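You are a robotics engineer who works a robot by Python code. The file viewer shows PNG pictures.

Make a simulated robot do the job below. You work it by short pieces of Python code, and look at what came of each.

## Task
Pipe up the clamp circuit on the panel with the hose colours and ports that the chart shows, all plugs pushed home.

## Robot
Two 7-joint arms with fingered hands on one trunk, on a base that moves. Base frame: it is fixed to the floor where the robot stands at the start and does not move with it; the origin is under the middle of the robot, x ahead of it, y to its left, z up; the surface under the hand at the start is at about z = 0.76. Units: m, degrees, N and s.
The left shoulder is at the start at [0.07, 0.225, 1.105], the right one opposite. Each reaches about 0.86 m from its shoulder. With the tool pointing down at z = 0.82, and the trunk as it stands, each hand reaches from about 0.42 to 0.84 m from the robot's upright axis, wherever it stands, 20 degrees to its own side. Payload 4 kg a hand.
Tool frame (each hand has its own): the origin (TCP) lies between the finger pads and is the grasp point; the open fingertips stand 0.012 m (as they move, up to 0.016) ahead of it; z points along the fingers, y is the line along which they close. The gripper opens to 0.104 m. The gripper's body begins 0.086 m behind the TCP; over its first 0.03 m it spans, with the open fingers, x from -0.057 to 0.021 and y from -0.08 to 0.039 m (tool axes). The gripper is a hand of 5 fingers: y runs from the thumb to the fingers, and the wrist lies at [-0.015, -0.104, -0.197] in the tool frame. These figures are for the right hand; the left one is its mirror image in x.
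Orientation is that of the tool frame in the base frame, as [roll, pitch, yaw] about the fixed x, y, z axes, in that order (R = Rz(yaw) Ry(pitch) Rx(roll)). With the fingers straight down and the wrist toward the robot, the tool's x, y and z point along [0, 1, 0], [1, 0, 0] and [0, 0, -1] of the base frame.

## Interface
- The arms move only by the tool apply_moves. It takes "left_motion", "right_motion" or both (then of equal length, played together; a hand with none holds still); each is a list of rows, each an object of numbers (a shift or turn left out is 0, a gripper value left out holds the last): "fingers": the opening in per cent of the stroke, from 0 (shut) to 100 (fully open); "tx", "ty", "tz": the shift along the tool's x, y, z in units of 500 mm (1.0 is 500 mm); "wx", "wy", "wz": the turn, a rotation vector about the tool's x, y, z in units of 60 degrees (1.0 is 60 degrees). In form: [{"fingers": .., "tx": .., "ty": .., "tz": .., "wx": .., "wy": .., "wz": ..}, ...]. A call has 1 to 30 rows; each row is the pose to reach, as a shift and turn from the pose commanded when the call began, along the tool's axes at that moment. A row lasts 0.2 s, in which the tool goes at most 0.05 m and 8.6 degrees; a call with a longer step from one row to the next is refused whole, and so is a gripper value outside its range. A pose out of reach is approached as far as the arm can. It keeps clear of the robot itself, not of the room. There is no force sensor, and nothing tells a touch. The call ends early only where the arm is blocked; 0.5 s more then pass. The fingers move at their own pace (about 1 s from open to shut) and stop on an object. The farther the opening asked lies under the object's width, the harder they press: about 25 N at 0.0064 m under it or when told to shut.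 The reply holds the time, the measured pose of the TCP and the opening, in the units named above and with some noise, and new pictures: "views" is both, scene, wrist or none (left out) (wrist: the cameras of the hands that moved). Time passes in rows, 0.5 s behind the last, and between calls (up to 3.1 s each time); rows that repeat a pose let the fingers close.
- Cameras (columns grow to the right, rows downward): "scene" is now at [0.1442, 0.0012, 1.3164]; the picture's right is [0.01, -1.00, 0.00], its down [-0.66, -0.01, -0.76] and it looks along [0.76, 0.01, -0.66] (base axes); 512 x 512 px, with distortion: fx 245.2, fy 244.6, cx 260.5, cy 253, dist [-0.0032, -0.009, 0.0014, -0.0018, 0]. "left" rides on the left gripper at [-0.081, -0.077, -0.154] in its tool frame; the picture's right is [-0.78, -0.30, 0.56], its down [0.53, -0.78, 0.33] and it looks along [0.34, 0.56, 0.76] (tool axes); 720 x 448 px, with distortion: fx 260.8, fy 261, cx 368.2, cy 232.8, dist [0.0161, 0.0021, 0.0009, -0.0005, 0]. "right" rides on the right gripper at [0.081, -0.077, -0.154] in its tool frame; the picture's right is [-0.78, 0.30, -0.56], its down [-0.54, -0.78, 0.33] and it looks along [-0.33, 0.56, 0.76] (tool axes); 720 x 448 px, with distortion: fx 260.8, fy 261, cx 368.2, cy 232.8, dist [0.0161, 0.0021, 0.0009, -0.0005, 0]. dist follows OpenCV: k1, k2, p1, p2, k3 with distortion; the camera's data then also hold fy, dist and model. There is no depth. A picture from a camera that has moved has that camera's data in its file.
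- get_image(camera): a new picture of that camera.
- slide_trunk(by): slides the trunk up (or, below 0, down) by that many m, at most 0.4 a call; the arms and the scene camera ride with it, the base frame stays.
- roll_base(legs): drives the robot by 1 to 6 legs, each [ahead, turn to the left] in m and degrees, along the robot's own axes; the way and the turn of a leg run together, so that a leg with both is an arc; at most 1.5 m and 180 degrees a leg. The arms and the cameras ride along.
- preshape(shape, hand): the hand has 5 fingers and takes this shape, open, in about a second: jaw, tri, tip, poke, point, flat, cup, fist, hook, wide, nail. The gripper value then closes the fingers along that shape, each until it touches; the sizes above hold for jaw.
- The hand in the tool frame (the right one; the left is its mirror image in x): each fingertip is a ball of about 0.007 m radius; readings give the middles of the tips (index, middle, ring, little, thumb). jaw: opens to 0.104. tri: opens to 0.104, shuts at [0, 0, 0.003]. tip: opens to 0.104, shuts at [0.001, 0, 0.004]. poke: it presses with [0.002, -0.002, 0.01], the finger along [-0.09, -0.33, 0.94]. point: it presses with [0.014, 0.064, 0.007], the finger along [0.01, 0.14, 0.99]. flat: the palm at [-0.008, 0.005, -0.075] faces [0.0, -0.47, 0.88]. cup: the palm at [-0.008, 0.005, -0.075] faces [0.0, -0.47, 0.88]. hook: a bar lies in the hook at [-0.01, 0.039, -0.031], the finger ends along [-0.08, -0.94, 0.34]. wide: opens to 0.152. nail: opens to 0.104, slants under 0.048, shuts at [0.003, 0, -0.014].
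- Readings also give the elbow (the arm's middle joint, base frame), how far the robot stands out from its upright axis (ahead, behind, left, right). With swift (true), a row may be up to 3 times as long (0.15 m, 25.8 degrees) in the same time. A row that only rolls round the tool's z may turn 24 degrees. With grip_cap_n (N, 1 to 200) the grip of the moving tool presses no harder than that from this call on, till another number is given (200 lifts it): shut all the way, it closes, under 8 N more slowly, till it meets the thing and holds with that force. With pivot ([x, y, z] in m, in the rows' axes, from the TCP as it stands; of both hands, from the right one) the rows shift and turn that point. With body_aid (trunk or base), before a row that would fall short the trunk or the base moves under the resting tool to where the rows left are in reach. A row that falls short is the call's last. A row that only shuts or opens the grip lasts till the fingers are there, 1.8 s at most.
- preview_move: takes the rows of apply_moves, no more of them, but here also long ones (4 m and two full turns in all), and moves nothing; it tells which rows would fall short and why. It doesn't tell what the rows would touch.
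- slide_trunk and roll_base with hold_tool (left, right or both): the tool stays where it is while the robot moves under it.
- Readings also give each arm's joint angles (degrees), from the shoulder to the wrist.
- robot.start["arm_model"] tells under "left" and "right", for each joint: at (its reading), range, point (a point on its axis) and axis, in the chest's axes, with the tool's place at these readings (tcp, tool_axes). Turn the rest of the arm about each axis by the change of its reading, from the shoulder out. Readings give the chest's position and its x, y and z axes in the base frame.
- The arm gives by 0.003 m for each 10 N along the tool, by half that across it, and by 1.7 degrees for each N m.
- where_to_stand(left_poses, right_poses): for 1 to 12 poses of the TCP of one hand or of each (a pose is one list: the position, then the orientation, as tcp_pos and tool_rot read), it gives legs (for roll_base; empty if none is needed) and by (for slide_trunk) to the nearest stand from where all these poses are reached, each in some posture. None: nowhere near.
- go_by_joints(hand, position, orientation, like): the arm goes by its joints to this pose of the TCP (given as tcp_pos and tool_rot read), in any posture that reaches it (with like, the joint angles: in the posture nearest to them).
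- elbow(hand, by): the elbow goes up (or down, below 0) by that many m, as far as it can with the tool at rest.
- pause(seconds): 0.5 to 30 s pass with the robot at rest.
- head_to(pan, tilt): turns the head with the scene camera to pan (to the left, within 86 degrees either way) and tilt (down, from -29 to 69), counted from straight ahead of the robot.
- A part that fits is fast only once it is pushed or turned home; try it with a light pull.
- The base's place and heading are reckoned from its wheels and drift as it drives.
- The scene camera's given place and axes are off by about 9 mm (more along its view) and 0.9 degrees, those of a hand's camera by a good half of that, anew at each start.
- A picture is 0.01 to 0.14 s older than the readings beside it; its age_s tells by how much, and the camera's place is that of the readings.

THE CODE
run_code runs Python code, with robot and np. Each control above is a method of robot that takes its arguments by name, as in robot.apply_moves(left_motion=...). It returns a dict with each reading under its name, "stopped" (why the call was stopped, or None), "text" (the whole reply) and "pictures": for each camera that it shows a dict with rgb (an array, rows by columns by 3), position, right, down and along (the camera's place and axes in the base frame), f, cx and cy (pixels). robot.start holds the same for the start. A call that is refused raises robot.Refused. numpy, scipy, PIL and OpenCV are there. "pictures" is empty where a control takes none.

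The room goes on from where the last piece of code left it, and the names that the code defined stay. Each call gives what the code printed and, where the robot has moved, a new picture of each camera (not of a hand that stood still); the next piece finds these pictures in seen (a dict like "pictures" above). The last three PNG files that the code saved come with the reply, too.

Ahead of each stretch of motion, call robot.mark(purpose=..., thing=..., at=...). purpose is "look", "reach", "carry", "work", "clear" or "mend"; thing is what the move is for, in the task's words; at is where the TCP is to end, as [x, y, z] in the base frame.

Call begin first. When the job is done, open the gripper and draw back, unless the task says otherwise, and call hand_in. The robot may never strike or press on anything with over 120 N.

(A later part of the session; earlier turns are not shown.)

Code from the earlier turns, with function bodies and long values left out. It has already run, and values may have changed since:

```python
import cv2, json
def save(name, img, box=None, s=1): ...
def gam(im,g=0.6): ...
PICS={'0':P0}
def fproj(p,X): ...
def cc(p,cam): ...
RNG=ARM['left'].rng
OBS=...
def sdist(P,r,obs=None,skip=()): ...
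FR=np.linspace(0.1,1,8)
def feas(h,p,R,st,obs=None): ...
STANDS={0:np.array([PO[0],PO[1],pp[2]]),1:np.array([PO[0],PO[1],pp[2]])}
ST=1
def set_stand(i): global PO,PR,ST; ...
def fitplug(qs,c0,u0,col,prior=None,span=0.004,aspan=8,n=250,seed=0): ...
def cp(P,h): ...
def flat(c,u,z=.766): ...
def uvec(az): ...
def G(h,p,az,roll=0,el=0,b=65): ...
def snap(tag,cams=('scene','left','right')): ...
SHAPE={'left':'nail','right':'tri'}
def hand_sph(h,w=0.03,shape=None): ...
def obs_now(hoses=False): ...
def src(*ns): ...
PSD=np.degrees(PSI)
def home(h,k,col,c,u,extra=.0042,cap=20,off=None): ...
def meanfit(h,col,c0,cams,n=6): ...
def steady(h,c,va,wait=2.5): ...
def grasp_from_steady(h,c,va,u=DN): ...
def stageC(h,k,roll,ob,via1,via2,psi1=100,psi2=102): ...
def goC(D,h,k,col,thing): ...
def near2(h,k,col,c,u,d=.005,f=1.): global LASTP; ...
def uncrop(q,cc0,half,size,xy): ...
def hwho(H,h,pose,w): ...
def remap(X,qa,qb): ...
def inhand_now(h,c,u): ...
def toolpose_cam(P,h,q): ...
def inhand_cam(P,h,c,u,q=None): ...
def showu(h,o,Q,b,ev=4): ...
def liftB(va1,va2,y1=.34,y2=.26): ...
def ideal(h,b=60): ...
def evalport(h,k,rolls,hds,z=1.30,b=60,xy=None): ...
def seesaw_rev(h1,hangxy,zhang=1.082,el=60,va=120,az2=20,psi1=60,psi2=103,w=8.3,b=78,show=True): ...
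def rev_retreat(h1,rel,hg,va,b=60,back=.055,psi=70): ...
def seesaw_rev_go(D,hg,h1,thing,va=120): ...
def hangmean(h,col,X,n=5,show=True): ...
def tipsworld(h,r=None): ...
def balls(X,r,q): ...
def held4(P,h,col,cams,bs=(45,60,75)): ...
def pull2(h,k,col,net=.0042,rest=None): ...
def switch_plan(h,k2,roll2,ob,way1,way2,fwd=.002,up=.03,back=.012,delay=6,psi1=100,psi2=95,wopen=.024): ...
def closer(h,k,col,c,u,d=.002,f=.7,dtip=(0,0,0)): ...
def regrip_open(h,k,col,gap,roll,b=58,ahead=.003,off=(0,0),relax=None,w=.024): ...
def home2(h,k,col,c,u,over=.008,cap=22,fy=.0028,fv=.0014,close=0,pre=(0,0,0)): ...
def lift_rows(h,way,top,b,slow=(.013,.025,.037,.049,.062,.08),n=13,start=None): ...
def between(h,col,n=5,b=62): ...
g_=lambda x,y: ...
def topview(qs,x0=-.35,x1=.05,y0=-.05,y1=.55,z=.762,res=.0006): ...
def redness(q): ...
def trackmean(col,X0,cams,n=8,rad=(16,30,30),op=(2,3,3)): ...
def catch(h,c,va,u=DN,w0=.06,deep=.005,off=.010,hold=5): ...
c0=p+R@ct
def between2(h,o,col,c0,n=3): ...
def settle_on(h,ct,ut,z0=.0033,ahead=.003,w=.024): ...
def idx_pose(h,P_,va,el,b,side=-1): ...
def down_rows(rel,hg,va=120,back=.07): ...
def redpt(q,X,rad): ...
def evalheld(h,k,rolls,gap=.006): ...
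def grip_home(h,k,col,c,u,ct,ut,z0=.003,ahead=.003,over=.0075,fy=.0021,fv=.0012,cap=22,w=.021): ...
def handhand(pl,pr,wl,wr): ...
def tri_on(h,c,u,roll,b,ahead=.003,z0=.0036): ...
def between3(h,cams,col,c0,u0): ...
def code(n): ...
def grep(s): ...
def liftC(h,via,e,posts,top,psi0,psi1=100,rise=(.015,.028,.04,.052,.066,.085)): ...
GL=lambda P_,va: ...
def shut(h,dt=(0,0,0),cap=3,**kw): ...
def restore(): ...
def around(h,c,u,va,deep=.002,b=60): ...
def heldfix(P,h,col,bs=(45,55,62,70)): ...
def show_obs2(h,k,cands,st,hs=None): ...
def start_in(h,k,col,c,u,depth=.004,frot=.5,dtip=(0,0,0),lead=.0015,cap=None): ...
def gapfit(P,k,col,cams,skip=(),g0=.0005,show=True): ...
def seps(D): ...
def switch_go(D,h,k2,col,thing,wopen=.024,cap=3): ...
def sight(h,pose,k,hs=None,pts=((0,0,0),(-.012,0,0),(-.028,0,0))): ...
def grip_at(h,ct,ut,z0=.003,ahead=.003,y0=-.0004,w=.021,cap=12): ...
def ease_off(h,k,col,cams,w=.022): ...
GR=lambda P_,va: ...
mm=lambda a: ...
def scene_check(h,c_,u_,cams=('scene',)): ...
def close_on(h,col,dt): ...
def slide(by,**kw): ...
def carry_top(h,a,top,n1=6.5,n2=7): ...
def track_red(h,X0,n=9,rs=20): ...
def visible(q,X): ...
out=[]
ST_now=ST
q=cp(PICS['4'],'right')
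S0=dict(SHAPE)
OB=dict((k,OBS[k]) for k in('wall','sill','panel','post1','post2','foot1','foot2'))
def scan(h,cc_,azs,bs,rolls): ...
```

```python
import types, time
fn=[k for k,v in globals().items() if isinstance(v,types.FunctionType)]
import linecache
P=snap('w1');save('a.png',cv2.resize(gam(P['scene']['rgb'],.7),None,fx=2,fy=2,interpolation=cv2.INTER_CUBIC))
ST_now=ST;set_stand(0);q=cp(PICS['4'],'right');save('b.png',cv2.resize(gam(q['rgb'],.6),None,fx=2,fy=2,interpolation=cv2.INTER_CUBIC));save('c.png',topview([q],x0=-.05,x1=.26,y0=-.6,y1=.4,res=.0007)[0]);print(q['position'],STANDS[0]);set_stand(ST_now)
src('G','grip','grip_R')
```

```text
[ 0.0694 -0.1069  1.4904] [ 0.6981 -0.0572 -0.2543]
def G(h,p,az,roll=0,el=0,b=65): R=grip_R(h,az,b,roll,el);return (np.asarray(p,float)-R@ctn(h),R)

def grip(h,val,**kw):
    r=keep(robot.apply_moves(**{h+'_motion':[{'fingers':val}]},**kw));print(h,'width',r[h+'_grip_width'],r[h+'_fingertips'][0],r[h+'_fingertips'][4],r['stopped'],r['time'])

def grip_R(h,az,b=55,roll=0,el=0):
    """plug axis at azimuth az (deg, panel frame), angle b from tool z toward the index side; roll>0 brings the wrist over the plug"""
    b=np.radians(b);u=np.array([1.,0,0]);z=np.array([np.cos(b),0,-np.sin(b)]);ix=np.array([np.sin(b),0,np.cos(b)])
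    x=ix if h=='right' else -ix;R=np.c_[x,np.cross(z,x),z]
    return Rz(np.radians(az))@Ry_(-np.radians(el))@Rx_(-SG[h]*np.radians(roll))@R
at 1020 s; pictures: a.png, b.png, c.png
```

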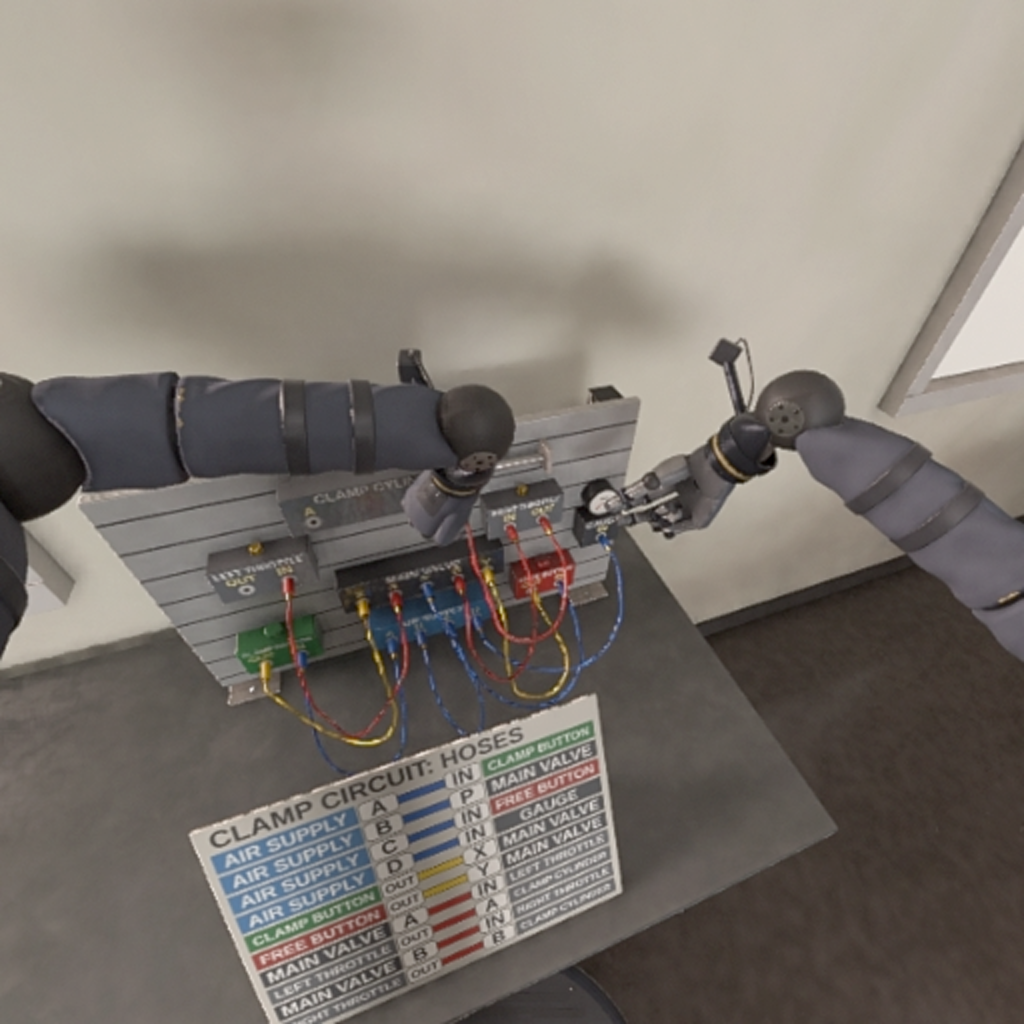

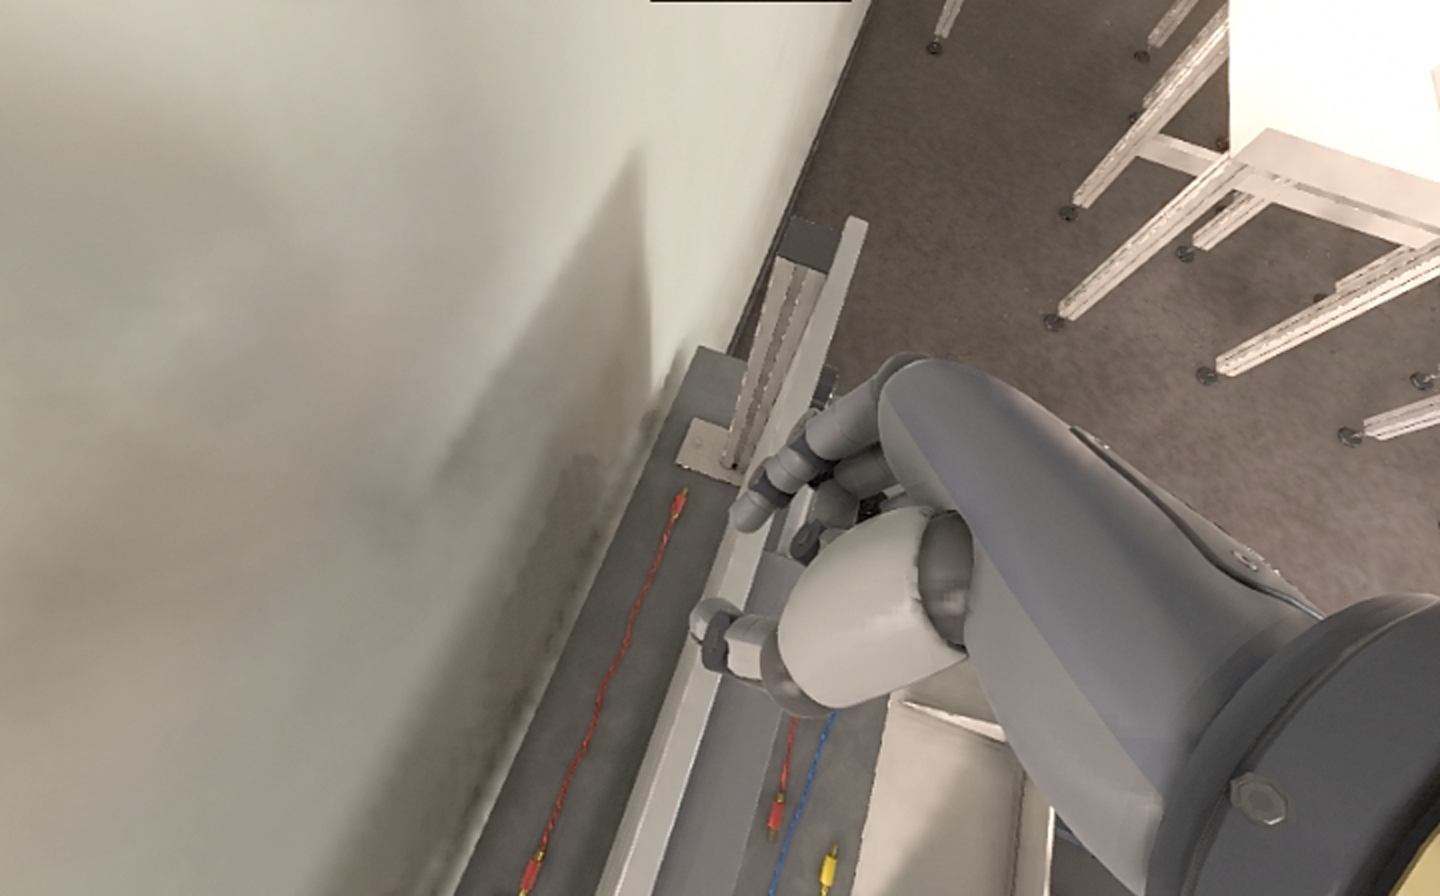

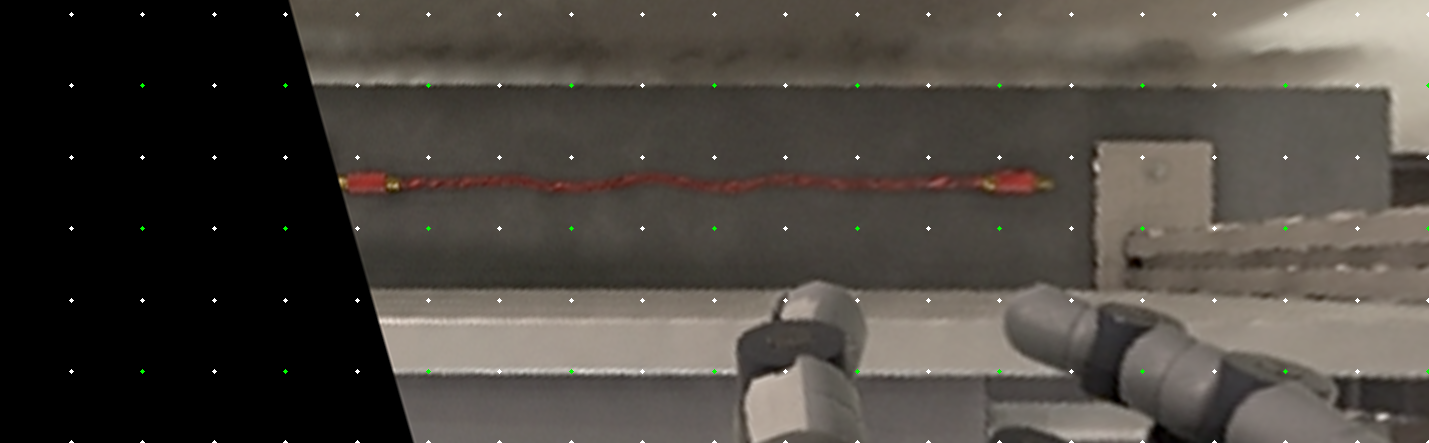

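```python
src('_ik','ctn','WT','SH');print(globals().get('L1'),globals().get('L2'),FR,RNG,PSD[[0,1,-1]])
S0=dict(SHAPE);SHAPE.update(left='nail',right='nail')
def scan2(h,cc_,azs,bs,rolls,ob):
    out=[];S_=hand_sph(h,.023)
    for az_ in azs:
        for b_ in bs:
            for ro in rolls:
                p,R=G(h,[*cc_,.7654],az_,ro,0,b_);Pw=S_[:,:3]@R.T+p;d,who,nm=sdist(Pw[2:],S_[2:,3],ob);dt=(Pw[2:,2]-S_[2:,3]-.7595).min();i=d.argmin()
                out.append((min(d[i],dt+.008),az_,b_,ro,d[i],nm[who[i]],i+2,dt,Pw[20]))
    return out
OB2={k:v for k,v in OB.items() if not k.startswith('foot')}
for h,cc_ in(('left',[.1316,.142]),('right',[.1316,.142]),('left',[.1317,-.308]),('right',[.1317,-.308])):
    o=scan2(h,cc_,range(0,360,5),range(55,146,5),(0,5,10,15),OB2);print(h,cc_)
    for ro in(0,5,10,15):
        for side in(1,-1):
            c_=[x for x in o if x[3]==ro and side*(x[8][1]-cc_[1])>0];bst=max(c_,key=lambda x:x[0])
            print('  roll',ro,'az',bst[1],'b',bst[2],'%.0f'%(bst[4]*1e3),bst[5],bst[6],'tab %.0f'%(bst[7]*1e3),bst[8].round(3),end=' |')
        print()
SHAPE.update(S0)
```

```text
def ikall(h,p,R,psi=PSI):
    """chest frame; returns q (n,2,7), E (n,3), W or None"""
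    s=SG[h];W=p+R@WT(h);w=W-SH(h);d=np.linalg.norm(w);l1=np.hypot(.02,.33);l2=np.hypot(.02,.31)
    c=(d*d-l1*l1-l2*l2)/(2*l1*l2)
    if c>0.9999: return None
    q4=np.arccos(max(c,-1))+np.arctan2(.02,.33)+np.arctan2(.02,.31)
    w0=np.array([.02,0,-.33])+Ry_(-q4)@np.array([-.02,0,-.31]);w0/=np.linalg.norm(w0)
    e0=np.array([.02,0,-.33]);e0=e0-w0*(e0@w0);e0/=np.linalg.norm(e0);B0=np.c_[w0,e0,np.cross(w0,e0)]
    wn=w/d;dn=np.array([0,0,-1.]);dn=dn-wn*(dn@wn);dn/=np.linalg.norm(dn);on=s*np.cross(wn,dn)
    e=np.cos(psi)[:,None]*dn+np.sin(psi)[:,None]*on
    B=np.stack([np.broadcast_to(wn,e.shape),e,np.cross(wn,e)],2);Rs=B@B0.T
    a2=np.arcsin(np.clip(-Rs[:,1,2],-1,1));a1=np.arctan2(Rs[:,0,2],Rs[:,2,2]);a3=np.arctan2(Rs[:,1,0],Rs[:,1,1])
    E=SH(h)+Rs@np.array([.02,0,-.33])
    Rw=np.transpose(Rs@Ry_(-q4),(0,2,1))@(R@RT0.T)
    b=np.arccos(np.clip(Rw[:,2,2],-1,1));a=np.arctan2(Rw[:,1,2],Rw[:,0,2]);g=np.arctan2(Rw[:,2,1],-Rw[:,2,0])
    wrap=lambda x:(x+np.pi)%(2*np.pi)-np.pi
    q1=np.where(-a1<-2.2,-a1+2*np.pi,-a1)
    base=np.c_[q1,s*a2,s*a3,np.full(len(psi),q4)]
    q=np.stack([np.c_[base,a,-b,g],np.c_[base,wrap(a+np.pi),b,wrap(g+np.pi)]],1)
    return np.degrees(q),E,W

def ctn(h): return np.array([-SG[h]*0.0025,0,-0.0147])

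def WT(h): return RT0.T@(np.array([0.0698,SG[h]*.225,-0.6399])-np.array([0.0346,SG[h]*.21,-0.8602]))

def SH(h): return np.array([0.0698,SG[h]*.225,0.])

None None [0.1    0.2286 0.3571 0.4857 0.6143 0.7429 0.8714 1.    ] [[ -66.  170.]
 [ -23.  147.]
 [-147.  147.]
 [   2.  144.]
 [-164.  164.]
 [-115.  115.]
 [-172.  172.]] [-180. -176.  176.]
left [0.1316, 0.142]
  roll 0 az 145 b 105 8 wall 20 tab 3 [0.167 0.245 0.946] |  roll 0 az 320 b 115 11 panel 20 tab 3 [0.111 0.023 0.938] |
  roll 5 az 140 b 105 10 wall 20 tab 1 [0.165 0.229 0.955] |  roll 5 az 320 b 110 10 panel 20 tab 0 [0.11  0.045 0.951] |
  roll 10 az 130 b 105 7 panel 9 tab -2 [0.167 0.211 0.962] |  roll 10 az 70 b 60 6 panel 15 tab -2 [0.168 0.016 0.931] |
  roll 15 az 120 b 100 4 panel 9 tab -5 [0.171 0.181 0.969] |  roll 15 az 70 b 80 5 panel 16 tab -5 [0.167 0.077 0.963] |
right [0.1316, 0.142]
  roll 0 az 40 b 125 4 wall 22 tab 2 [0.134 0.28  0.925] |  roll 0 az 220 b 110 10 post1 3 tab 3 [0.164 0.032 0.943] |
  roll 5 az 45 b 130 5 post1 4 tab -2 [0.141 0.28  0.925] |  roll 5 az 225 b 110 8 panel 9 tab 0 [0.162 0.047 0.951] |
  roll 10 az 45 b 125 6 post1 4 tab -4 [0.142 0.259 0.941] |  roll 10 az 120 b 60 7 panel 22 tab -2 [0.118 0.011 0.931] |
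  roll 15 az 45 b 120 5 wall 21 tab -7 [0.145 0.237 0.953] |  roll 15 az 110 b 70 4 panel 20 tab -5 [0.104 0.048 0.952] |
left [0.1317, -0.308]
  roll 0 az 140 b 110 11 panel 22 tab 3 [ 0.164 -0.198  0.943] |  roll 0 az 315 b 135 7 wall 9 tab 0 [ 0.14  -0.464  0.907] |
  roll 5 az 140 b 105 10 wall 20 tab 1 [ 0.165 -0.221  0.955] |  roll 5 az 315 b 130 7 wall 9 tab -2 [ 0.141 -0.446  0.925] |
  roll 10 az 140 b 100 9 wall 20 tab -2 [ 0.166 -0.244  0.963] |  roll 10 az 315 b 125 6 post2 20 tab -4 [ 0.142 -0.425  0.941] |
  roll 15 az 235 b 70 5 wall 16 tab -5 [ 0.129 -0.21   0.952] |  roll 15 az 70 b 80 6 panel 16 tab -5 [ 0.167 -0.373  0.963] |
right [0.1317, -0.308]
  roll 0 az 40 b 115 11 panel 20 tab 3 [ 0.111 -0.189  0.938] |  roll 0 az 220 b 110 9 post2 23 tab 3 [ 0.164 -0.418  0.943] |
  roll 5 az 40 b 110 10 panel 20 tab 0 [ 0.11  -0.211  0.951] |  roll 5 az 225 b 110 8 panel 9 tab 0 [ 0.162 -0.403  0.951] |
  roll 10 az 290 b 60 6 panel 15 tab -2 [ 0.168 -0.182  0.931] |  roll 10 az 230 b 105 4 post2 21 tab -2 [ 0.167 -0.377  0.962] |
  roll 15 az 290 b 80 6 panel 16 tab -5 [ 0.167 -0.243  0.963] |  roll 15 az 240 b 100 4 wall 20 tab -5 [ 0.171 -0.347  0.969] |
at 1020 s; pictures: none, as the robot has not moved
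```

```python
SHAPE.update(left='nail')
for y_ in(.142,.13,.115,.10):
    for x_ in(.1316,.14,.15,.16):
        o=scan2('left',[x_,y_],range(105,156,5),range(90,146,5),(0,3),OB2);s=''
        for az_ in range(110,151,10):
            bst=max([x for x in o if x[1]==az_],key=lambda x:min(x[4],x[7]+.012));s+=' | %d: b%d r%d %3.0f %s%d'%(az_,bst[2],bst[3],bst[4]*1e3,bst[5][:3],bst[6])
        print(x_,y_,s)
SHAPE.update(left='tri')
print(OBS.keys());print({k:((v[0]-v[1]).round(3).tolist(),(v[0]+v[1]).round(3).tolist()) for k,v in OBS.items() if k in('table','chart','chartb')})
```

```text
0.1316 0.142  | 110: b130 r3 -12 pos15 | 120: b120 r3  -1 wal20 | 130: b115 r0   3 wal20 | 140: b110 r0   7 pos17 | 150: b105 r0   8 pan21
0.14 0.142  | 110: b140 r3 -15 pos15 | 120: b125 r3  -3 wal20 | 130: b120 r0   4 wal20 | 140: b110 r3   9 wal20 | 150: b110 r0  10 pos17
0.15 0.142  | 110: b145 r3 -19 wal20 | 120: b135 r3  -5 pos15 | 130: b125 r3   8 pos17 | 140: b115 r3  11 wal20 | 150: b110 r0  13 wal20
0.16 0.142  | 110: b145 r3 -29 wal20 | 120: b145 r3  -4 pos15 | 130: b130 r3   8 wal20 | 140: b125 r0  14 pos17 | 150: b115 r0  16 wal20
0.1316 0.13  | 110: b135 r3  -8 wal20 | 120: b125 r3  -1 pos17 | 130: b115 r3   6 pan9 | 140: b110 r0  11 wal20 | 150: b100 r0   4 wal20
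0.14 0.13  | 110: b140 r3 -13 wal20 | 120: b130 r3   2 pos17 | 130: b120 r3   8 pos17 | 140: b115 r0  12 pos17 | 150: b105 r0   7 pan22
0.15 0.13  | 110: b145 r3 -19 wal20 | 120: b135 r3  -1 wal20 | 130: b125 r3  10 wal20 | 140: b120 r0  13 pos17 | 150: b110 r0  10 pan21
0.16 0.13  | 110: b145 r3 -29 wal20 | 120: b145 r3  -0 wal20 | 130: b135 r0  10 wal20 | 140: b125 r0  16 pos17 | 150: b115 r0  14 pan21
0.1316 0.115  | 110: b140 r3  -4 wal20 | 120: b130 r0   3 pan9 | 130: b115 r3   6 pan9 | 140: b115 r0   8 pos23 | 150: b100 r0  -4 pos21
0.14 0.115  | 110: b145 r3  -9 wal20 | 120: b130 r3   3 wal20 | 130: b120 r3  11 wal20 | 140: b115 r0  12 pos23 | 150: b105 r0  -1 pos23
0.15 0.115  | 110: b145 r3 -19 wal20 | 120: b140 r3   5 wal20 | 130: b130 r0  12 wal20 | 140: b120 r0  16 wal20 | 150: b110 r0   1 pos23
0.16 0.115  | 110: b145 r3 -29 wal20 | 120: b145 r3  -0 wal20 | 130: b135 r3  13 pos17 | 140: b125 r0  17 wal20 | 150: b115 r0   4 pos23
0.1316 0.1  | 110: b145 r3  -1 wal20 | 120: b130 r0   3 pan9 | 130: b115 r3   6 pan9 | 140: b110 r0   2 pos21 | 150: b105 r0 -13 pos21
0.14 0.1  | 110: b145 r3  -9 wal20 | 120: b135 r3   8 pan9 | 130: b120 r3  11 wal20 | 140: b115 r0   3 pos23 | 150: b110 r0 -11 pos23
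0.15 0.1  | 110: b145 r3 -19 wal20 | 120: b145 r3   8 pos17 | 130: b135 r0  14 pos18 | 140: b120 r0   8 pos23 | 150: b110 r0  -8 pos21
0.16 0.1  | 110: b145 r3 -29 wal20 | 120: b145 r3  -0 wal20 | 130: b140 r0  16 pos17 | 140: b125 r0  13 pos23 | 150: b115 r0  -3 pos21
dict_keys(['table', 'wall', 'sill', 'panel', 'chartbase', 'chart', 'gus1', 'gus2', 'cyl', 'lt', 'rt', 'mv', 'gb', 'sup', 'fb', 'ga', 'foot1', 'foot2', 'other', 'post1', 'post2', 'gs00', 'gs01', 'gs02', 'gs03', 'gs10', 'gs11', 'gs12', 'gs13'])
{'table': ([-0.46, -0.57, 0.72], [0.2, 2.0, 0.76]), 'chart': ([-0.345, -0.248, 0.743], [-0.335, 0.176, 1.047])}
at 1020 s; pictures: none, as the robot has not moved
```

```python
SHAPE.update(left='nail')
PP=[G('left',[.143,.128,.7654],140,0,0,115),G('left',[.133,.135,.7654],140,0,0,110),G('left',[.15,.11,.7654],132,0,0,128)]
oba=obs_now();res_=[]
for x_ in(-.64,-.62,-.60,-.58):
    for y_ in np.arange(.15,.46,.05):
        for hd in range(-80,-19,10):
            for z_ in(.95,1.0,1.05,1.1,1.15,1.2,1.25):
                st=np.array([x_,y_,hd,z_]);w_=[]
                for ps in PP:
                    f=feas('left',*ps,st,oba)
                    if f is None: w_=None;break
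                    q,m_,cl,E=f;best=None
                    for br in(0,1):
                        ok=(m_[:,br]>8)&(np.abs(q[:,br,5])>10)&(cl>.008)
                        if ok.any() and(best is None or ok.sum()>best[0]): i=np.nonzero(ok)[0];best=(ok.sum(),br,PSD[i[0]],PSD[i[-1]],cl[i].max(),q[i[len(i)//2],br])
                    if best is None: w_=None;break
                    w_.append(best)
                if w_ and min(b_[5][3] for b_ in w_)>22: res_.append((min(b_[0] for b_ in w_),st,w_))
print(len(res_))
for x_ in(-.64,-.62,-.60,-.58):
    r_=sorted([r for r in res_ if r[1][0]==x_],key=lambda r:-r[0])
    for r in r_[:7]: print(r[0],r[1].round(2),[(b_[1],int(b_[2]),int(b_[3]),int(b_[4]*1e3)) for b_ in r[2]],r[2][0][5].round())
    print()
SHAPE.update(left='tri')
```

```text
470
24 [ -0.64   0.45 -70.     1.05] [(1, 32, 132, 18), (1, 40, 132, 17), (1, 24, 132, 20)] [ 60.  66. -60.  39. -58.  64.  69.]
24 [ -0.64   0.45 -60.     0.95] [(1, 28, 128, 17), (1, 36, 128, 16), (1, 12, 128, 20)] [ 84.  51. -76.  31. -60.  72.  75.]
24 [ -0.64   0.45 -60.     1.  ] [(1, 28, 132, 16), (1, 40, 132, 14), (1, 12, 132, 19)] [ 78.  49. -73.  28. -60.  69.  71.]
23 [ -0.64   0.4  -60.     1.  ] [(1, 32, 128, 18), (1, 40, 128, 17), (1, 24, 128, 21)] [ 72.  59. -67.  42. -62.  68.  74.]
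23 [ -0.64   0.45 -70.     1.  ] [(1, 28, 124, 19), (1, 36, 124, 18), (1, 20, 124, 22)] [ 62.  67. -53.  43. -66.  69.  76.]
22 [ -0.64   0.4  -60.     0.95] [(1, 32, 124, 18), (1, 40, 124, 18), (1, 24, 124, 21)] [ 80.  61. -73.  44. -61.  71.  78.]
22 [ -0.64   0.4  -60.     1.05] [(1, 40, 132, 17), (1, 48, 132, 16), (1, 28, 136, 19)] [ 70.  57. -75.  37. -53.  64.  67.]

28 [ -0.62   0.45 -60.     1.  ] [(1, 16, 128, 21), (1, 20, 128, 20), (1, 8, 128, 23)] [ 70.  53. -59.  42. -71.  68.  79.]
28 [ -0.62   0.45 -60.     1.05] [(1, 16, 132, 19), (1, 24, 132, 19), (1, 8, 136, 22)] [ 67.  51. -62.  37. -66.  64.  73.]
27 [ -0.62   0.4  -50.     1.  ] [(1, 24, 132, 19), (1, 28, 132, 18), (1, 12, 132, 22)] [ 78.  44. -74.  37. -62.  67.  75.]
27 [ -0.62   0.45 -70.     1.1 ] [(1, 28, 136, 20), (1, 32, 136, 19), (1, 16, 136, 22)] [ 49.  65. -52.  43. -59.  59.  69.]
27 [ -0.62   0.45 -60.     0.95] [(1, 16, 124, 21), (1, 20, 124, 20), (1, 8, 124, 24)] [ 77.  55. -63.  43. -71.  71.  83.]
27 [ -0.62   0.45 -60.     1.1 ] [(1, 24, 140, 17), (1, 36, 140, 16), (1, 12, 140, 19)] [ 66.  47. -70.  28. -56.  61.  65.]
26 [ -0.62   0.4  -60.     1.1 ] [(1, 32, 136, 19), (1, 36, 136, 18), (1, 20, 136, 21)] [ 59.  57. -63.  42. -58.  60.  67.]

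32 [ -0.6    0.45 -50.     1.05] [(1, 4, 136, 19), (1, 12, 136, 18), (1, -8, 136, 22)] [ 73.  34. -65.  29. -69.  65.  73.]
31 [ -0.6    0.45 -60.     1.1 ] [(1, 12, 136, 21), (1, 16, 136, 21), (1, 4, 136, 24)] [ 59.  51. -57.  41. -68.  59.  73.]
31 [ -0.6    0.45 -50.     0.95] [(1, 8, 132, 21), (1, 12, 132, 20), (1, -4, 132, 24)] [ 82.  38. -68.  37. -71.  70.  83.]
31 [ -0.6    0.45 -50.     1.  ] [(1, 4, 132, 20), (1, 12, 132, 20), (1, -4, 132, 24)] [ 75.  37. -62.  35. -75.  68.  79.]
30 [ -0.6    0.45 -60.     1.15] [(1, 20, 140, 19), (1, 24, 140, 18), (1, 8, 144, 20)] [ 58.  46. -62.  31. -60.  57.  64.]
29 [ -0.6    0.4  -50.     1.05] [(1, 16, 132, 21), (1, 20, 132, 20), (1, 8, 132, 24)] [ 69.  45. -65.  44. -68.  63.  76.]
29 [ -0.6   0.4 -50.    1.1] [(1, 20, 136, 19), (1, 24, 136, 19), (1, 12, 136, 22)] [ 66.  42. -69.  37. -62.  60.  69.]

34 [ -0.58   0.45 -50.     1.1 ] [(1, 0, 136, 21), (1, 4, 136, 20), (1, -12, 136, 24)] [ 65.  34. -58.  34. -75.  61.  73.]
33 [ -0.58   0.45 -60.     1.15] [(1, 8, 140, 22), (1, 12, 140, 22), (1, 0, 140, 25)] [ 52.  49. -54.  42. -68.  55.  71.]
33 [ -0.58   0.45 -50.     1.05] [(1, 0, 132, 23), (1, 4, 132, 22), (1, -8, 136, 26)] [ 68.  38. -59.  41. -77.  63.  81.]
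32 [ -0.58   0.45 -50.     1.  ] [(1, 4, 132, 24), (1, 8, 132, 23), (1, -4, 132, 27)] [ 72.  40. -60.  46. -77.  66.  86.]
31 [ -0.58   0.4  -50.     1.15] [(1, 16, 140, 21), (1, 20, 140, 20), (1, 8, 140, 23)] [ 60.  41. -67.  39. -63.  55.  67.]
31 [ -0.58   0.4  -40.     0.95] [(1, 8, 132, 22), (1, 12, 132, 21), (1, 0, 132, 25)] [ 82.  32. -69.  41. -71.  70.  84.]
31 [ -0.58   0.4  -40.     1.  ] [(1, 8, 132, 21), (1, 12, 132, 20), (1, 0, 132, 24)] [ 77.  31. -68.  39. -71.  67.  80.]
at 1020 s; pictures: none, as the robot has not moved
```

```python
print({k:np.round(v,3).tolist() for k,v in STANDS.items()});print(robot.start['text'][:1500])
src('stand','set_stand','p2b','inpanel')
out=[]
for key,P_ in PICS.items():
    for cam in('left','right'):
        if cam not in P_: continue
        p=P_[cam]
        if 'scene' not in P_: continue
        s=P_['scene'];X=np.array([s['position'][0],s['position'][1],s['position'][2]-.55]);d=X-p['position'];cs=d@p['along']/np.linalg.norm(d)
        out.append((cs,key,cam,s['position'].round(2),p['position'].round(2)))
out.sort(key=lambda a:-a[0])
for o in out[:8]: print(o)
ims=[gam(PICS[o[1]][o[2]]['rgb'],.6) for o in out[:4]];save('a.png',np.vstack([np.hstack(ims[:2]),np.hstack(ims[2:])]))
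```

```text
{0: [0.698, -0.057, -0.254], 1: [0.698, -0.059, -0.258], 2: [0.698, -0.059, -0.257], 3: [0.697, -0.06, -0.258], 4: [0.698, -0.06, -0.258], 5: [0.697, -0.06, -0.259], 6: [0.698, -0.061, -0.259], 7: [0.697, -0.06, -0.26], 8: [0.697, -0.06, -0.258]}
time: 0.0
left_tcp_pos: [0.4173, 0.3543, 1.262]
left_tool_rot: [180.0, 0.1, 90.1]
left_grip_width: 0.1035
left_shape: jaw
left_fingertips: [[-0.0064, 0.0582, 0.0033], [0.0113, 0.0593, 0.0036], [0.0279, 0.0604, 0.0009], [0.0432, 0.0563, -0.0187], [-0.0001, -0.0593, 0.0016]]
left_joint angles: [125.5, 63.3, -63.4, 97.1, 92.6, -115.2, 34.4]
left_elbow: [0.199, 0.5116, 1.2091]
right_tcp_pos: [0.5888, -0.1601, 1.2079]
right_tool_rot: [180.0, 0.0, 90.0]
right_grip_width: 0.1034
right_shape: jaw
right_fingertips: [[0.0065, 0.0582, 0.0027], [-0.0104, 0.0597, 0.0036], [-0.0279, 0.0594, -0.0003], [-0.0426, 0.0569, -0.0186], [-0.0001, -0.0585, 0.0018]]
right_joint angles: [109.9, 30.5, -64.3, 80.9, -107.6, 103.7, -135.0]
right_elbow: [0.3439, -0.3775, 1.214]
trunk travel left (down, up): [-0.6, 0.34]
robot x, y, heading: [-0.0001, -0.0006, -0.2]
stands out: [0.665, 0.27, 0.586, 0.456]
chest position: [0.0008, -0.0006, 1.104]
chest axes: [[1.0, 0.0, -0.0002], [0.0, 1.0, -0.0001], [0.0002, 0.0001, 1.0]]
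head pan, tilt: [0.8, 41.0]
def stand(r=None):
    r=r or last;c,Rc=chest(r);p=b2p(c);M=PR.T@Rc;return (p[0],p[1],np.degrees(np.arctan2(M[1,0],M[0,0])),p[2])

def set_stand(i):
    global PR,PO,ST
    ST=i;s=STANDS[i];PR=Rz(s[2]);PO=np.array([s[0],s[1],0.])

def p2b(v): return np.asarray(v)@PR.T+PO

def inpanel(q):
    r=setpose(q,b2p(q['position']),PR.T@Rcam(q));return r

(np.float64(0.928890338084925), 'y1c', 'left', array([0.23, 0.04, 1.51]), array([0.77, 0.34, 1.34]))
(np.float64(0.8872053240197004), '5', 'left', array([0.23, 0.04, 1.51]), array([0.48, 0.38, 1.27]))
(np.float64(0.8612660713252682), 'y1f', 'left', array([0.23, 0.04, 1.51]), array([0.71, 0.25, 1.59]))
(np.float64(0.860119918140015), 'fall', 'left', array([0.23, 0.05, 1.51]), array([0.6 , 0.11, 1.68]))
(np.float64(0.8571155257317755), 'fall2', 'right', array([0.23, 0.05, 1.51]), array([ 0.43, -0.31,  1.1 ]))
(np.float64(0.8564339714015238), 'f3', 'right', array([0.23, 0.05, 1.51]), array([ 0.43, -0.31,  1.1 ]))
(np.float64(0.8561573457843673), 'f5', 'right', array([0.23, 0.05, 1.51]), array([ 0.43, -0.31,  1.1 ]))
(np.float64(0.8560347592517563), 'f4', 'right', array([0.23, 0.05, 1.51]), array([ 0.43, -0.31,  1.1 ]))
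at 1020 s; pictures: a.png
```

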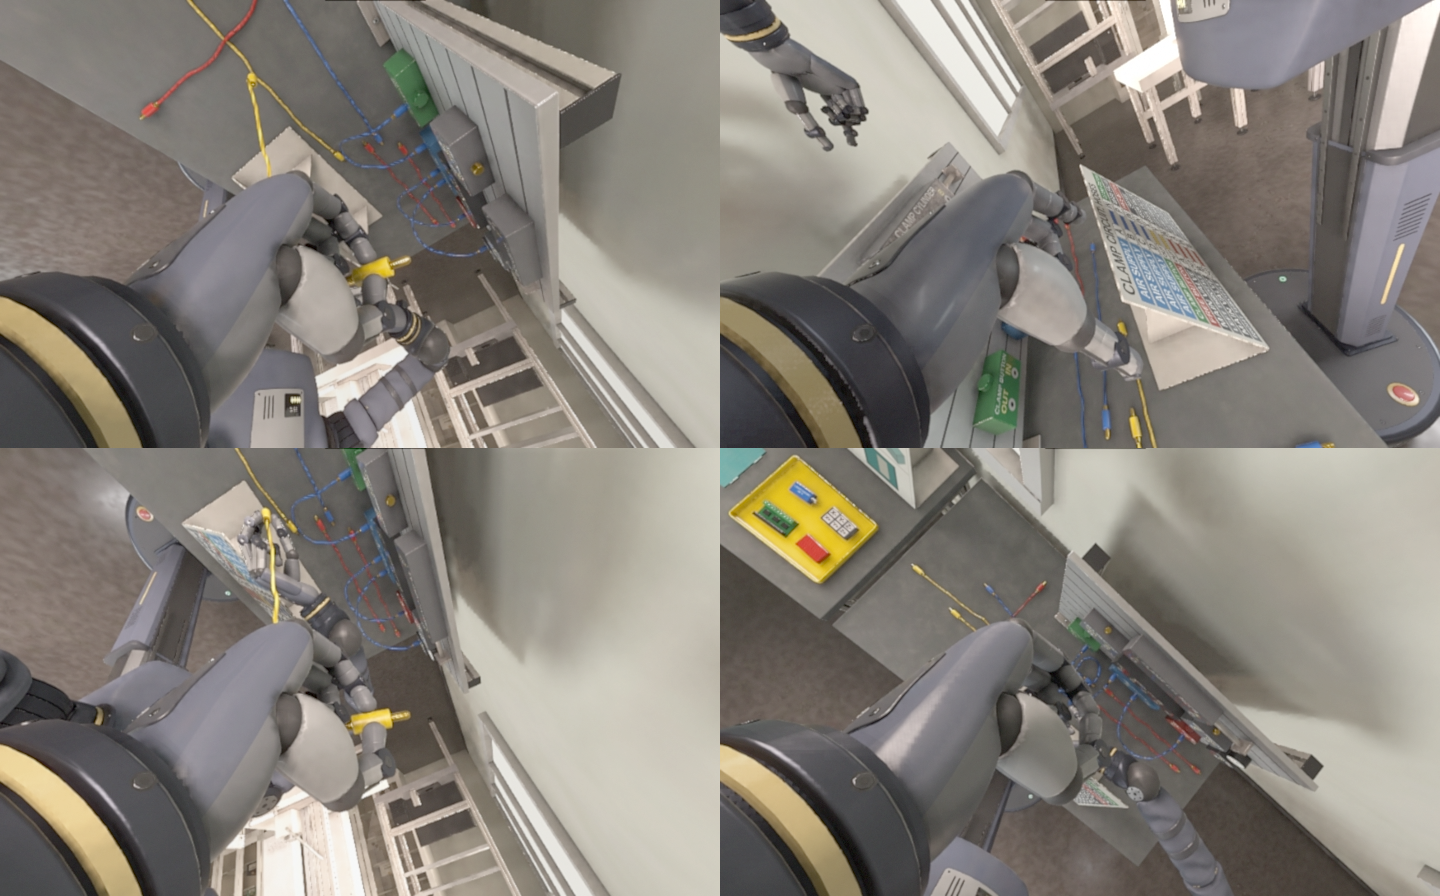

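```python
P_=PICS['5'];p=cc(P_['left'],'left');s=P_['scene'];print(s['position'],s['along'],p['position'])
img=cv2.resize(gam(p['rgb'],.6),None,fx=2,fy=2,interpolation=cv2.INTER_CUBIC).copy()
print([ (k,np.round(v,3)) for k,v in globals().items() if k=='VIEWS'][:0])
c0=np.array([s['position'][0]-.1442,s['position'][1],s['position'][2]-.2124]);print(c0)
for x_ in np.arange(-.2,.21,.05):
    for z_ in np.arange(.1,1.35,.1):
        X=np.array([c0[0]+x_,c0[1],z_])
        if (X-p['position'])@p['along']>.05:
            uv=fproj(p,X)[0]*2+.5;cv2.circle(img,(int(uv[0]),int(uv[1])),3,(255,0,0) if abs(x_)<1e-6 else((0,255,0) if abs(z_-1)>.01 else(0,0,255)),-1)
save('a.png',img[:,700:])
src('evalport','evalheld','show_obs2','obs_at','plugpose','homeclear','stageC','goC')
```

```text
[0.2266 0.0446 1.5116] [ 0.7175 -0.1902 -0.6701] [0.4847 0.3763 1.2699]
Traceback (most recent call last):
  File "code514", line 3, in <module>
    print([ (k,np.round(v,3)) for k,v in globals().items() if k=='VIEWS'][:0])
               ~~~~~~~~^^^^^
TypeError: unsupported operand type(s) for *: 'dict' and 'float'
at 1020 s; pictures: none, as the robot has not moved
```

```python
a_=s['along'];hd_=np.arctan2(a_[1],a_[0]);f_=np.array([np.cos(hd_),np.sin(hd_),0]);c0=s['position']-.1442*f_-[0,0,.2124];print(c0,np.degrees(hd_))
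for x_ in np.arange(-.2,.21,.05):
    for z_ in np.arange(.1,1.35,.1):
        X=np.array([c0[0],c0[1],z_])+x_*f_
        if (X-p['position'])@p['along']>.05:
            uv=fproj(p,X)[0]*2+.5;cv2.circle(img,(int(uv[0]),int(uv[1])),3,(255,0,0) if abs(x_)<1e-6 else((0,255,0) if abs(z_-1)>.01 else(0,0,255)),-1)
save('a.png',img[:,700:])
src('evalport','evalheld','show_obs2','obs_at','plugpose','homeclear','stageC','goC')
```

```text
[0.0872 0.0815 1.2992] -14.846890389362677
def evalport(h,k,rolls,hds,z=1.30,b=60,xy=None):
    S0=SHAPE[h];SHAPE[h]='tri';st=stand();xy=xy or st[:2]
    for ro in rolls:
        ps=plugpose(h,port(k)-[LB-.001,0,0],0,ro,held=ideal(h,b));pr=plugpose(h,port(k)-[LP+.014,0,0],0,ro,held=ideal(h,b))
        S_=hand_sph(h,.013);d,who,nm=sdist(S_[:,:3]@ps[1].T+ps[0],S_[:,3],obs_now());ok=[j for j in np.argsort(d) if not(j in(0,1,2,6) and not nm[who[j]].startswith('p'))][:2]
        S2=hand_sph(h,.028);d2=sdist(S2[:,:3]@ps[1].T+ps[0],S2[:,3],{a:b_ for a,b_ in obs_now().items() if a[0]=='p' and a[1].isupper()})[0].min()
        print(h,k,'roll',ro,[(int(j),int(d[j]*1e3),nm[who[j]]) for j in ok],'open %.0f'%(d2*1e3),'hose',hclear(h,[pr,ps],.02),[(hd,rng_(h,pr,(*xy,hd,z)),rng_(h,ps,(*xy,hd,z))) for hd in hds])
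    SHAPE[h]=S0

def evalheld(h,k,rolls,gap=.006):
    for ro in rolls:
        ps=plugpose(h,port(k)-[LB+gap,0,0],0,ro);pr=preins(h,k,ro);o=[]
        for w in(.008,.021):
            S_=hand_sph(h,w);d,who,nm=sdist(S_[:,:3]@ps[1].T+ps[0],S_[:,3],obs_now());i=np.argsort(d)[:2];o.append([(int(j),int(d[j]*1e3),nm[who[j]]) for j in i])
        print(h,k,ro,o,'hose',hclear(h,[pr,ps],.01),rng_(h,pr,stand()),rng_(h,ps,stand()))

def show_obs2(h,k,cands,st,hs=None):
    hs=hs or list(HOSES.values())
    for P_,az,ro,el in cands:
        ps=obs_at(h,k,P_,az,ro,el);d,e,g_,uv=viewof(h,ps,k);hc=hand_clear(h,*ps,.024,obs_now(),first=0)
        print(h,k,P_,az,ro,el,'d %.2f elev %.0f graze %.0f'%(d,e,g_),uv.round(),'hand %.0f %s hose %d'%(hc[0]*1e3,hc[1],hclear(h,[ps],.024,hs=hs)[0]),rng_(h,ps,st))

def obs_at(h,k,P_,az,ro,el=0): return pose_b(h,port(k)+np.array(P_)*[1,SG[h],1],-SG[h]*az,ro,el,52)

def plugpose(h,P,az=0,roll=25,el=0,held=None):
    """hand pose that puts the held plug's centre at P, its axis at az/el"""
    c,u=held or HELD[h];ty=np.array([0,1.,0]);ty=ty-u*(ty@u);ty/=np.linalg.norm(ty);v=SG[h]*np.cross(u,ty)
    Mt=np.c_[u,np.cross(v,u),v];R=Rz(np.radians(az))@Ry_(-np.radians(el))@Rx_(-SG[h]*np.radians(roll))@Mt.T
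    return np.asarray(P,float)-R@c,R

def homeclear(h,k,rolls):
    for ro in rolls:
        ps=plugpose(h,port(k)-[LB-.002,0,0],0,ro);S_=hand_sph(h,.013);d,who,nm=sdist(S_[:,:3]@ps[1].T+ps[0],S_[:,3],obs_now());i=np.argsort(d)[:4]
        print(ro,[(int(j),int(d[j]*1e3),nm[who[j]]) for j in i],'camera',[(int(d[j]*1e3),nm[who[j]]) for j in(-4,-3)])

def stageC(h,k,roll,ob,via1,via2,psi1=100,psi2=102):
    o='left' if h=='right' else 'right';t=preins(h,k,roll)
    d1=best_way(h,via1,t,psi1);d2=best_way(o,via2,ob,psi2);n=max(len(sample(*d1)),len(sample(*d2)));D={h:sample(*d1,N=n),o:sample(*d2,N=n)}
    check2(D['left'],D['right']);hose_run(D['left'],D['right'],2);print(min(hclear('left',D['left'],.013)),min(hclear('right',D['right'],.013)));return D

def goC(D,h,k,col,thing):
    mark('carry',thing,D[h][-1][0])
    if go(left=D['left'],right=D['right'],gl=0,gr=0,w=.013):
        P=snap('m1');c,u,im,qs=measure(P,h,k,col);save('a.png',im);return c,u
at 1020 s; pictures: a.png
```

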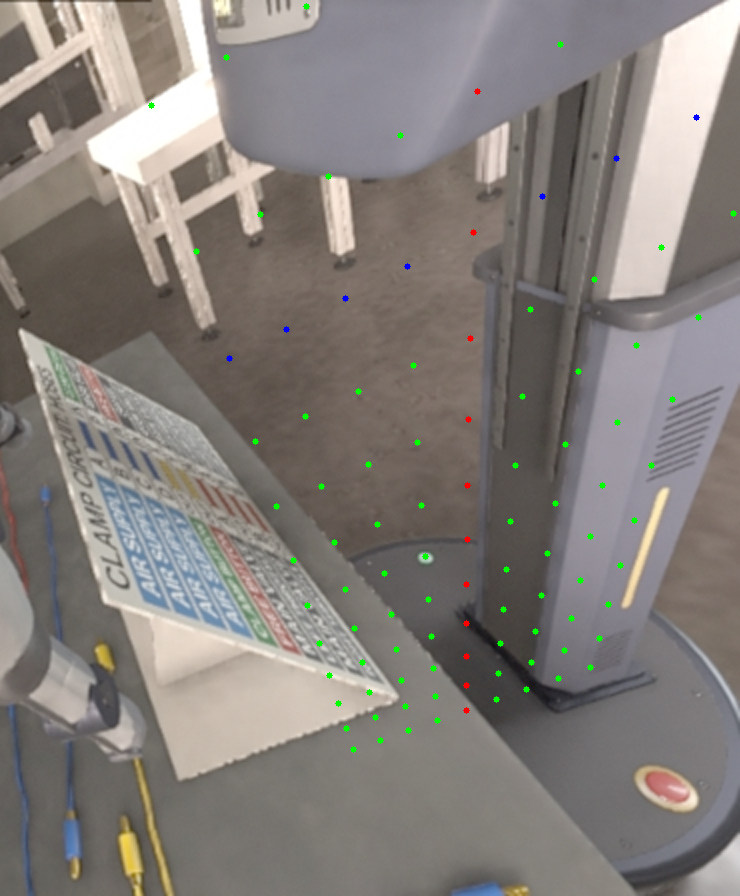

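```python
def okr(h,ps,st,oba,cl0=.012,mg=8):
    f=feas(h,*ps,st,oba)
    if f is None: return None
    q,m_,cl,E=f;ok=(m_[:,1]>mg)&(np.abs(q[:,1,5])>10)&(cl>cl0)&(PSD>-30)
    if not ok.any() or q[0,1,3]<22 or q[0,1,3]>136: return None
    return int(PSD[ok].min()),int(PSD[ok].max()),int(q[0,1,3])
SHAPE.update(left='tri',right='tri')
for xy in((-.56,.30),(-.58,.30),(-.56,.24)):
    evalport('left','LO',(5,20,35),(-40,-30,-20,-10),z=1.32,xy=xy);evalport('right','CA',(15,25,35),(-40,-30,-20,-10),z=1.32,xy=xy)
SHAPE.update(left='nail')
for xy in((-.56,.30),(-.58,.30),(-.56,.24),(-.56,.36)):
    for hd in(-50,-40,-30,-20):
        print(xy,hd,[(z_,[okr('left',ps,(*xy,hd,z_),oba) for ps in PP[:2]]) for z_ in(1.1,1.15,1.2,1.25)])
SHAPE.update(left='tri')
```

```text
left LO roll 5 [(4, 14, 'lt'), (3, 16, 'lt')] open 13 hose [23, 23] [(-40, '116..132(e98)', '116..132(e95)'), (-30, '116..140(e88)', '116..136(e84)'), (-20, '116..132(e77)', '112..136(e72)'), (-10, '-(e64)', '-(e58)')]
left LO roll 20 [(4, 14, 'lt'), (3, 19, 'lt')] open 18 hose [26, 31] [(-40, '100..132(e109)', '100..128(e105)'), (-30, '100..136(e100)', '96..136(e96)'), (-20, '96..144(e89)', '96..140(e85)'), (-10, '92..120(e79)', '88..124(e73)')]
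left LO roll 35 [(4, 14, 'lt'), (7, 20, 'lt')] open 21 hose [29, 34] [(-40, '84..128(e119)', '84..124(e115)'), (-30, '84..136(e110)', '80..132(e106)'), (-20, '80..140(e100)', '72..140(e96)'), (-10, '72..140(e90)', '68..144(e85)')]
right CA roll 15 [(4, 14, 'cyl'), (3, 16, 'cyl')] open 86 hose [92, 94] [(-40, '60..148(e86)', '56..140(e78)'), (-30, '72..148(e97)', '68..148(e89)'), (-20, '80..140(e107)', '76..140(e100)'), (-10, '84..128(e116)', '84..132(e109)')]
right CA roll 25 [(4, 14, 'cyl'), (3, 16, 'cyl')] open 88 hose [95, 94] [(-40, '48..152(e86)', '44..148(e77)'), (-30, '60..144(e97)', '56..144(e89)'), (-20, '68..136(e107)', '64..136(e100)'), (-10, '72..124(e116)', '68..128(e109)')]
right CA roll 35 [(4, 14, 'cyl'), (3, 16, 'cyl')] open 84 hose [92, 91] [(-40, '40..148(e85)', '32..148(e76)'), (-30, '48..140(e96)', '44..140(e88)'), (-20, '56..132(e106)', '52..132(e99)'), (-10, '60..120(e115)', '56..124(e109)')]
left LO roll 5 [(4, 14, 'lt'), (3, 16, 'lt')] open 13 hose [23, 23] [(-40, '116..132(e96)', '116..132(e92)'), (-30, '116..140(e85)', '116..136(e81)'), (-20, '116..136(e74)', '112..136(e68)'), (-10, '-(e60)', '-(e53)')]
left LO roll 20 [(4, 14, 'lt'), (3, 19, 'lt')] open 18 hose [26, 31] [(-40, '100..132(e107)', '100..128(e103)'), (-30, '100..136(e97)', '96..136(e93)'), (-20, '96..144(e86)', '92..140(e81)'), (-10, '92..124(e75)', '84..124(e69)')]
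left LO roll 35 [(4, 14, 'lt'), (7, 20, 'lt')] open 21 hose [29, 34] [(-40, '84..124(e116)', '80..124(e112)'), (-30, '80..132(e107)', '76..132(e103)'), (-20, '76..140(e97)', '72..140(e92)'), (-10, '68..144(e87)', '60..144(e82)')]
right CA roll 15 [(4, 14, 'cyl'), (3, 16, 'cyl')] open 86 hose [92, 94] [(-40, '56..144(e81)', '56..136(e71)'), (-30, '68..148(e92)', '60..148(e84)'), (-20, '76..140(e102)', '72..140(e95)'), (-10, '84..128(e111)', '80..132(e105)')]
right CA roll 25 [(4, 14, 'cyl'), (3, 16, 'cyl')] open 88 hose [95, 94] [(-40, '44..152(e80)', '44..144(e71)'), (-30, '56..144(e91)', '48..144(e83)'), (-20, '64..136(e102)', '60..136(e95)'), (-10, '72..128(e111)', '68..128(e105)')]
right CA roll 35 [(4, 14, 'cyl'), (3, 16, 'cyl')] open 84 hose [92, 91] [(-40, '32..148(e79)', '32..148(e70)'), (-30, '44..140(e91)', '36..140(e83)'), (-20, '52..132(e101)', '48..136(e94)'), (-10, '60..124(e111)', '56..124(e104)')]
left LO roll 5 [(4, 14, 'lt'), (3, 16, 'lt')] open 13 hose [23, 23] [(-40, '116..128(e110)', '116..128(e107)'), (-30, '116..136(e101)', '116..136(e97)'), (-20, '116..140(e91)', '112..140(e87)'), (-10, '112..124(e81)', '112..128(e75)')]
left LO roll 20 [(4, 14, 'lt'), (3, 19, 'lt')] open 18 hose [26, 31] [(-40, '100..124(e120)', '100..124(e116)'), (-30, '100..132(e111)', '96..132(e107)'), (-20, '96..140(e102)', '96..140(e97)'), (-10, '96..144(e92)', '92..144(e87)')]
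left LO roll 35 [(4, 14, 'lt'), (7, 20, 'lt')] open 21 hose [29, 34] [(-40, '84..120(e128)', '84..120(e124)'), (-30, '84..128(e120)', '80..128(e116)'), (-20, '80..136(e111)', '76..136(e106)'), (-10, '76..144(e102)', '68..144(e97)')]
right CA roll 15 [(4, 14, 'cyl'), (3, 16, 'cyl')] open 86 hose [92, 94] [(-40, '72..132(e85)', '60..120(e77)'), (-30, '80..156(e95)', '76..152(e88)'), (-20, '88..148(e105)', '84..144(e98)'), (-10, '92..136(e114)', '88..136(e108)')]
right CA roll 25 [(4, 14, 'cyl'), (3, 16, 'cyl')] open 88 hose [95, 94] [(-40, '56..144(e86)', '48..136(e78)'), (-30, '68..152(e96)', '60..152(e89)'), (-20, '76..144(e106)', '68..144(e99)'), (-10, '80..132(e115)', '76..132(e109)')]
right CA roll 35 [(4, 14, 'cyl'), (3, 16, 'cyl')] open 84 hose [92, 91] [(-40, '44..152(e86)', '40..144(e78)'), (-30, '56..148(e97)', '48..148(e89)'), (-20, '60..140(e107)', '56..140(e100)'), (-10, '64..128(e116)', '64..128(e109)')]
(-0.56, 0.3) -50 [(1.1, [(32, 128, 68), (36, 128, 68)]), (1.15, [(36, 132, 62), (36, 132, 62)]), (1.2, [(40, 140, 54), (44, 140, 54)]), (1.25, [(59, 136, 42), (64, 132, 42)])]
(-0.56, 0.3) -40 [(1.1, [(32, 132, 58), (32, 132, 57)]), (1.15, [(36, 136, 51), (40, 136, 51)]), (1.2, [(48, 136, 40), (52, 132, 40)]), (1.25, [None, None])]
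(-0.56, 0.3) -30 [(1.1, [(36, 136, 42), (40, 136, 41)]), (1.15, [(56, 119, 31), (72, 108, 30)]), (1.2, [None, None]), (1.25, [None, None])]
(-0.56, 0.3) -20 [(1.1, [None, None]), (1.15, [None, None]), (1.2, [None, None]), (1.25, [None, None])]
(-0.58, 0.3) -50 [(1.1, [(36, 128, 62), (40, 128, 61)]), (1.15, [(40, 136, 55), (44, 136, 55)]), (1.2, [(56, 132, 45), (59, 132, 45)]), (1.25, [None, None])]
(-0.58, 0.3) -40 [(1.1, [(36, 132, 50), (40, 132, 49)]), (1.15, [(48, 132, 41), (56, 128, 41)]), (1.2, [None, None]), (1.25, [None, None])]
(-0.58, 0.3) -30 [(1.1, [(76, 100, 28), None]), (1.15, [None, None]), (1.2, [None, None]), (1.25, [None, None])]
(-0.58, 0.3) -20 [(1.1, [None, None]), (1.15, [None, None]), (1.2, [None, None]), (1.25, [None, None])]
(-0.56, 0.24) -50 [(1.1, [(44, 124, 73), (44, 124, 72)]), (1.15, [(48, 132, 67), (52, 132, 67)]), (1.2, [(56, 140, 59), (59, 136, 59)]), (1.25, [(84, 119, 48), (88, 116, 48)])]
(-0.56, 0.24) -40 [(1.1, [(40, 128, 64), (44, 128, 64)]), (1.15, [(48, 132, 58), (52, 132, 57)]), (1.2, [(59, 132, 49), (64, 128, 49)]), (1.25, [None, None])]
(-0.56, 0.24) -30 [(1.1, [(44, 132, 51), (48, 132, 51)]), (1.15, [(59, 124, 43), (68, 116, 43)]), (1.2, [None, None]), (1.25, [None, None])]
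(-0.56, 0.24) -20 [(1.1, [None, None]), (1.15, [None, None]), (1.2, [None, None]), (1.25, [None, None])]
(-0.56, 0.36) -50 [(1.1, [(20, 128, 62), (24, 128, 61)]), (1.15, [(24, 136, 55), (28, 136, 55)]), (1.2, [(28, 140, 45), (32, 140, 45)]), (1.25, [(56, 128, 30), (64, 124, 30)])]
(-0.56, 0.36) -40 [(1.1, [(20, 132, 48), (24, 132, 47)]), (1.15, [(24, 136, 40), (28, 136, 39)]), (1.2, [(56, 119, 24), (76, 104, 23)]), (1.25, [None, None])]
(-0.56, 0.36) -30 [(1.1, [(40, 136, 23), None]), (1.15, [None, None]), (1.2, [None, None]), (1.25, [None, None])]
(-0.56, 0.36) -20 [(1.1, [None, None]), (1.15, [None, None]), (1.2, [None, None]), (1.25, [None, None])]
at 1020 s; pictures: none, as the robot has not moved
```

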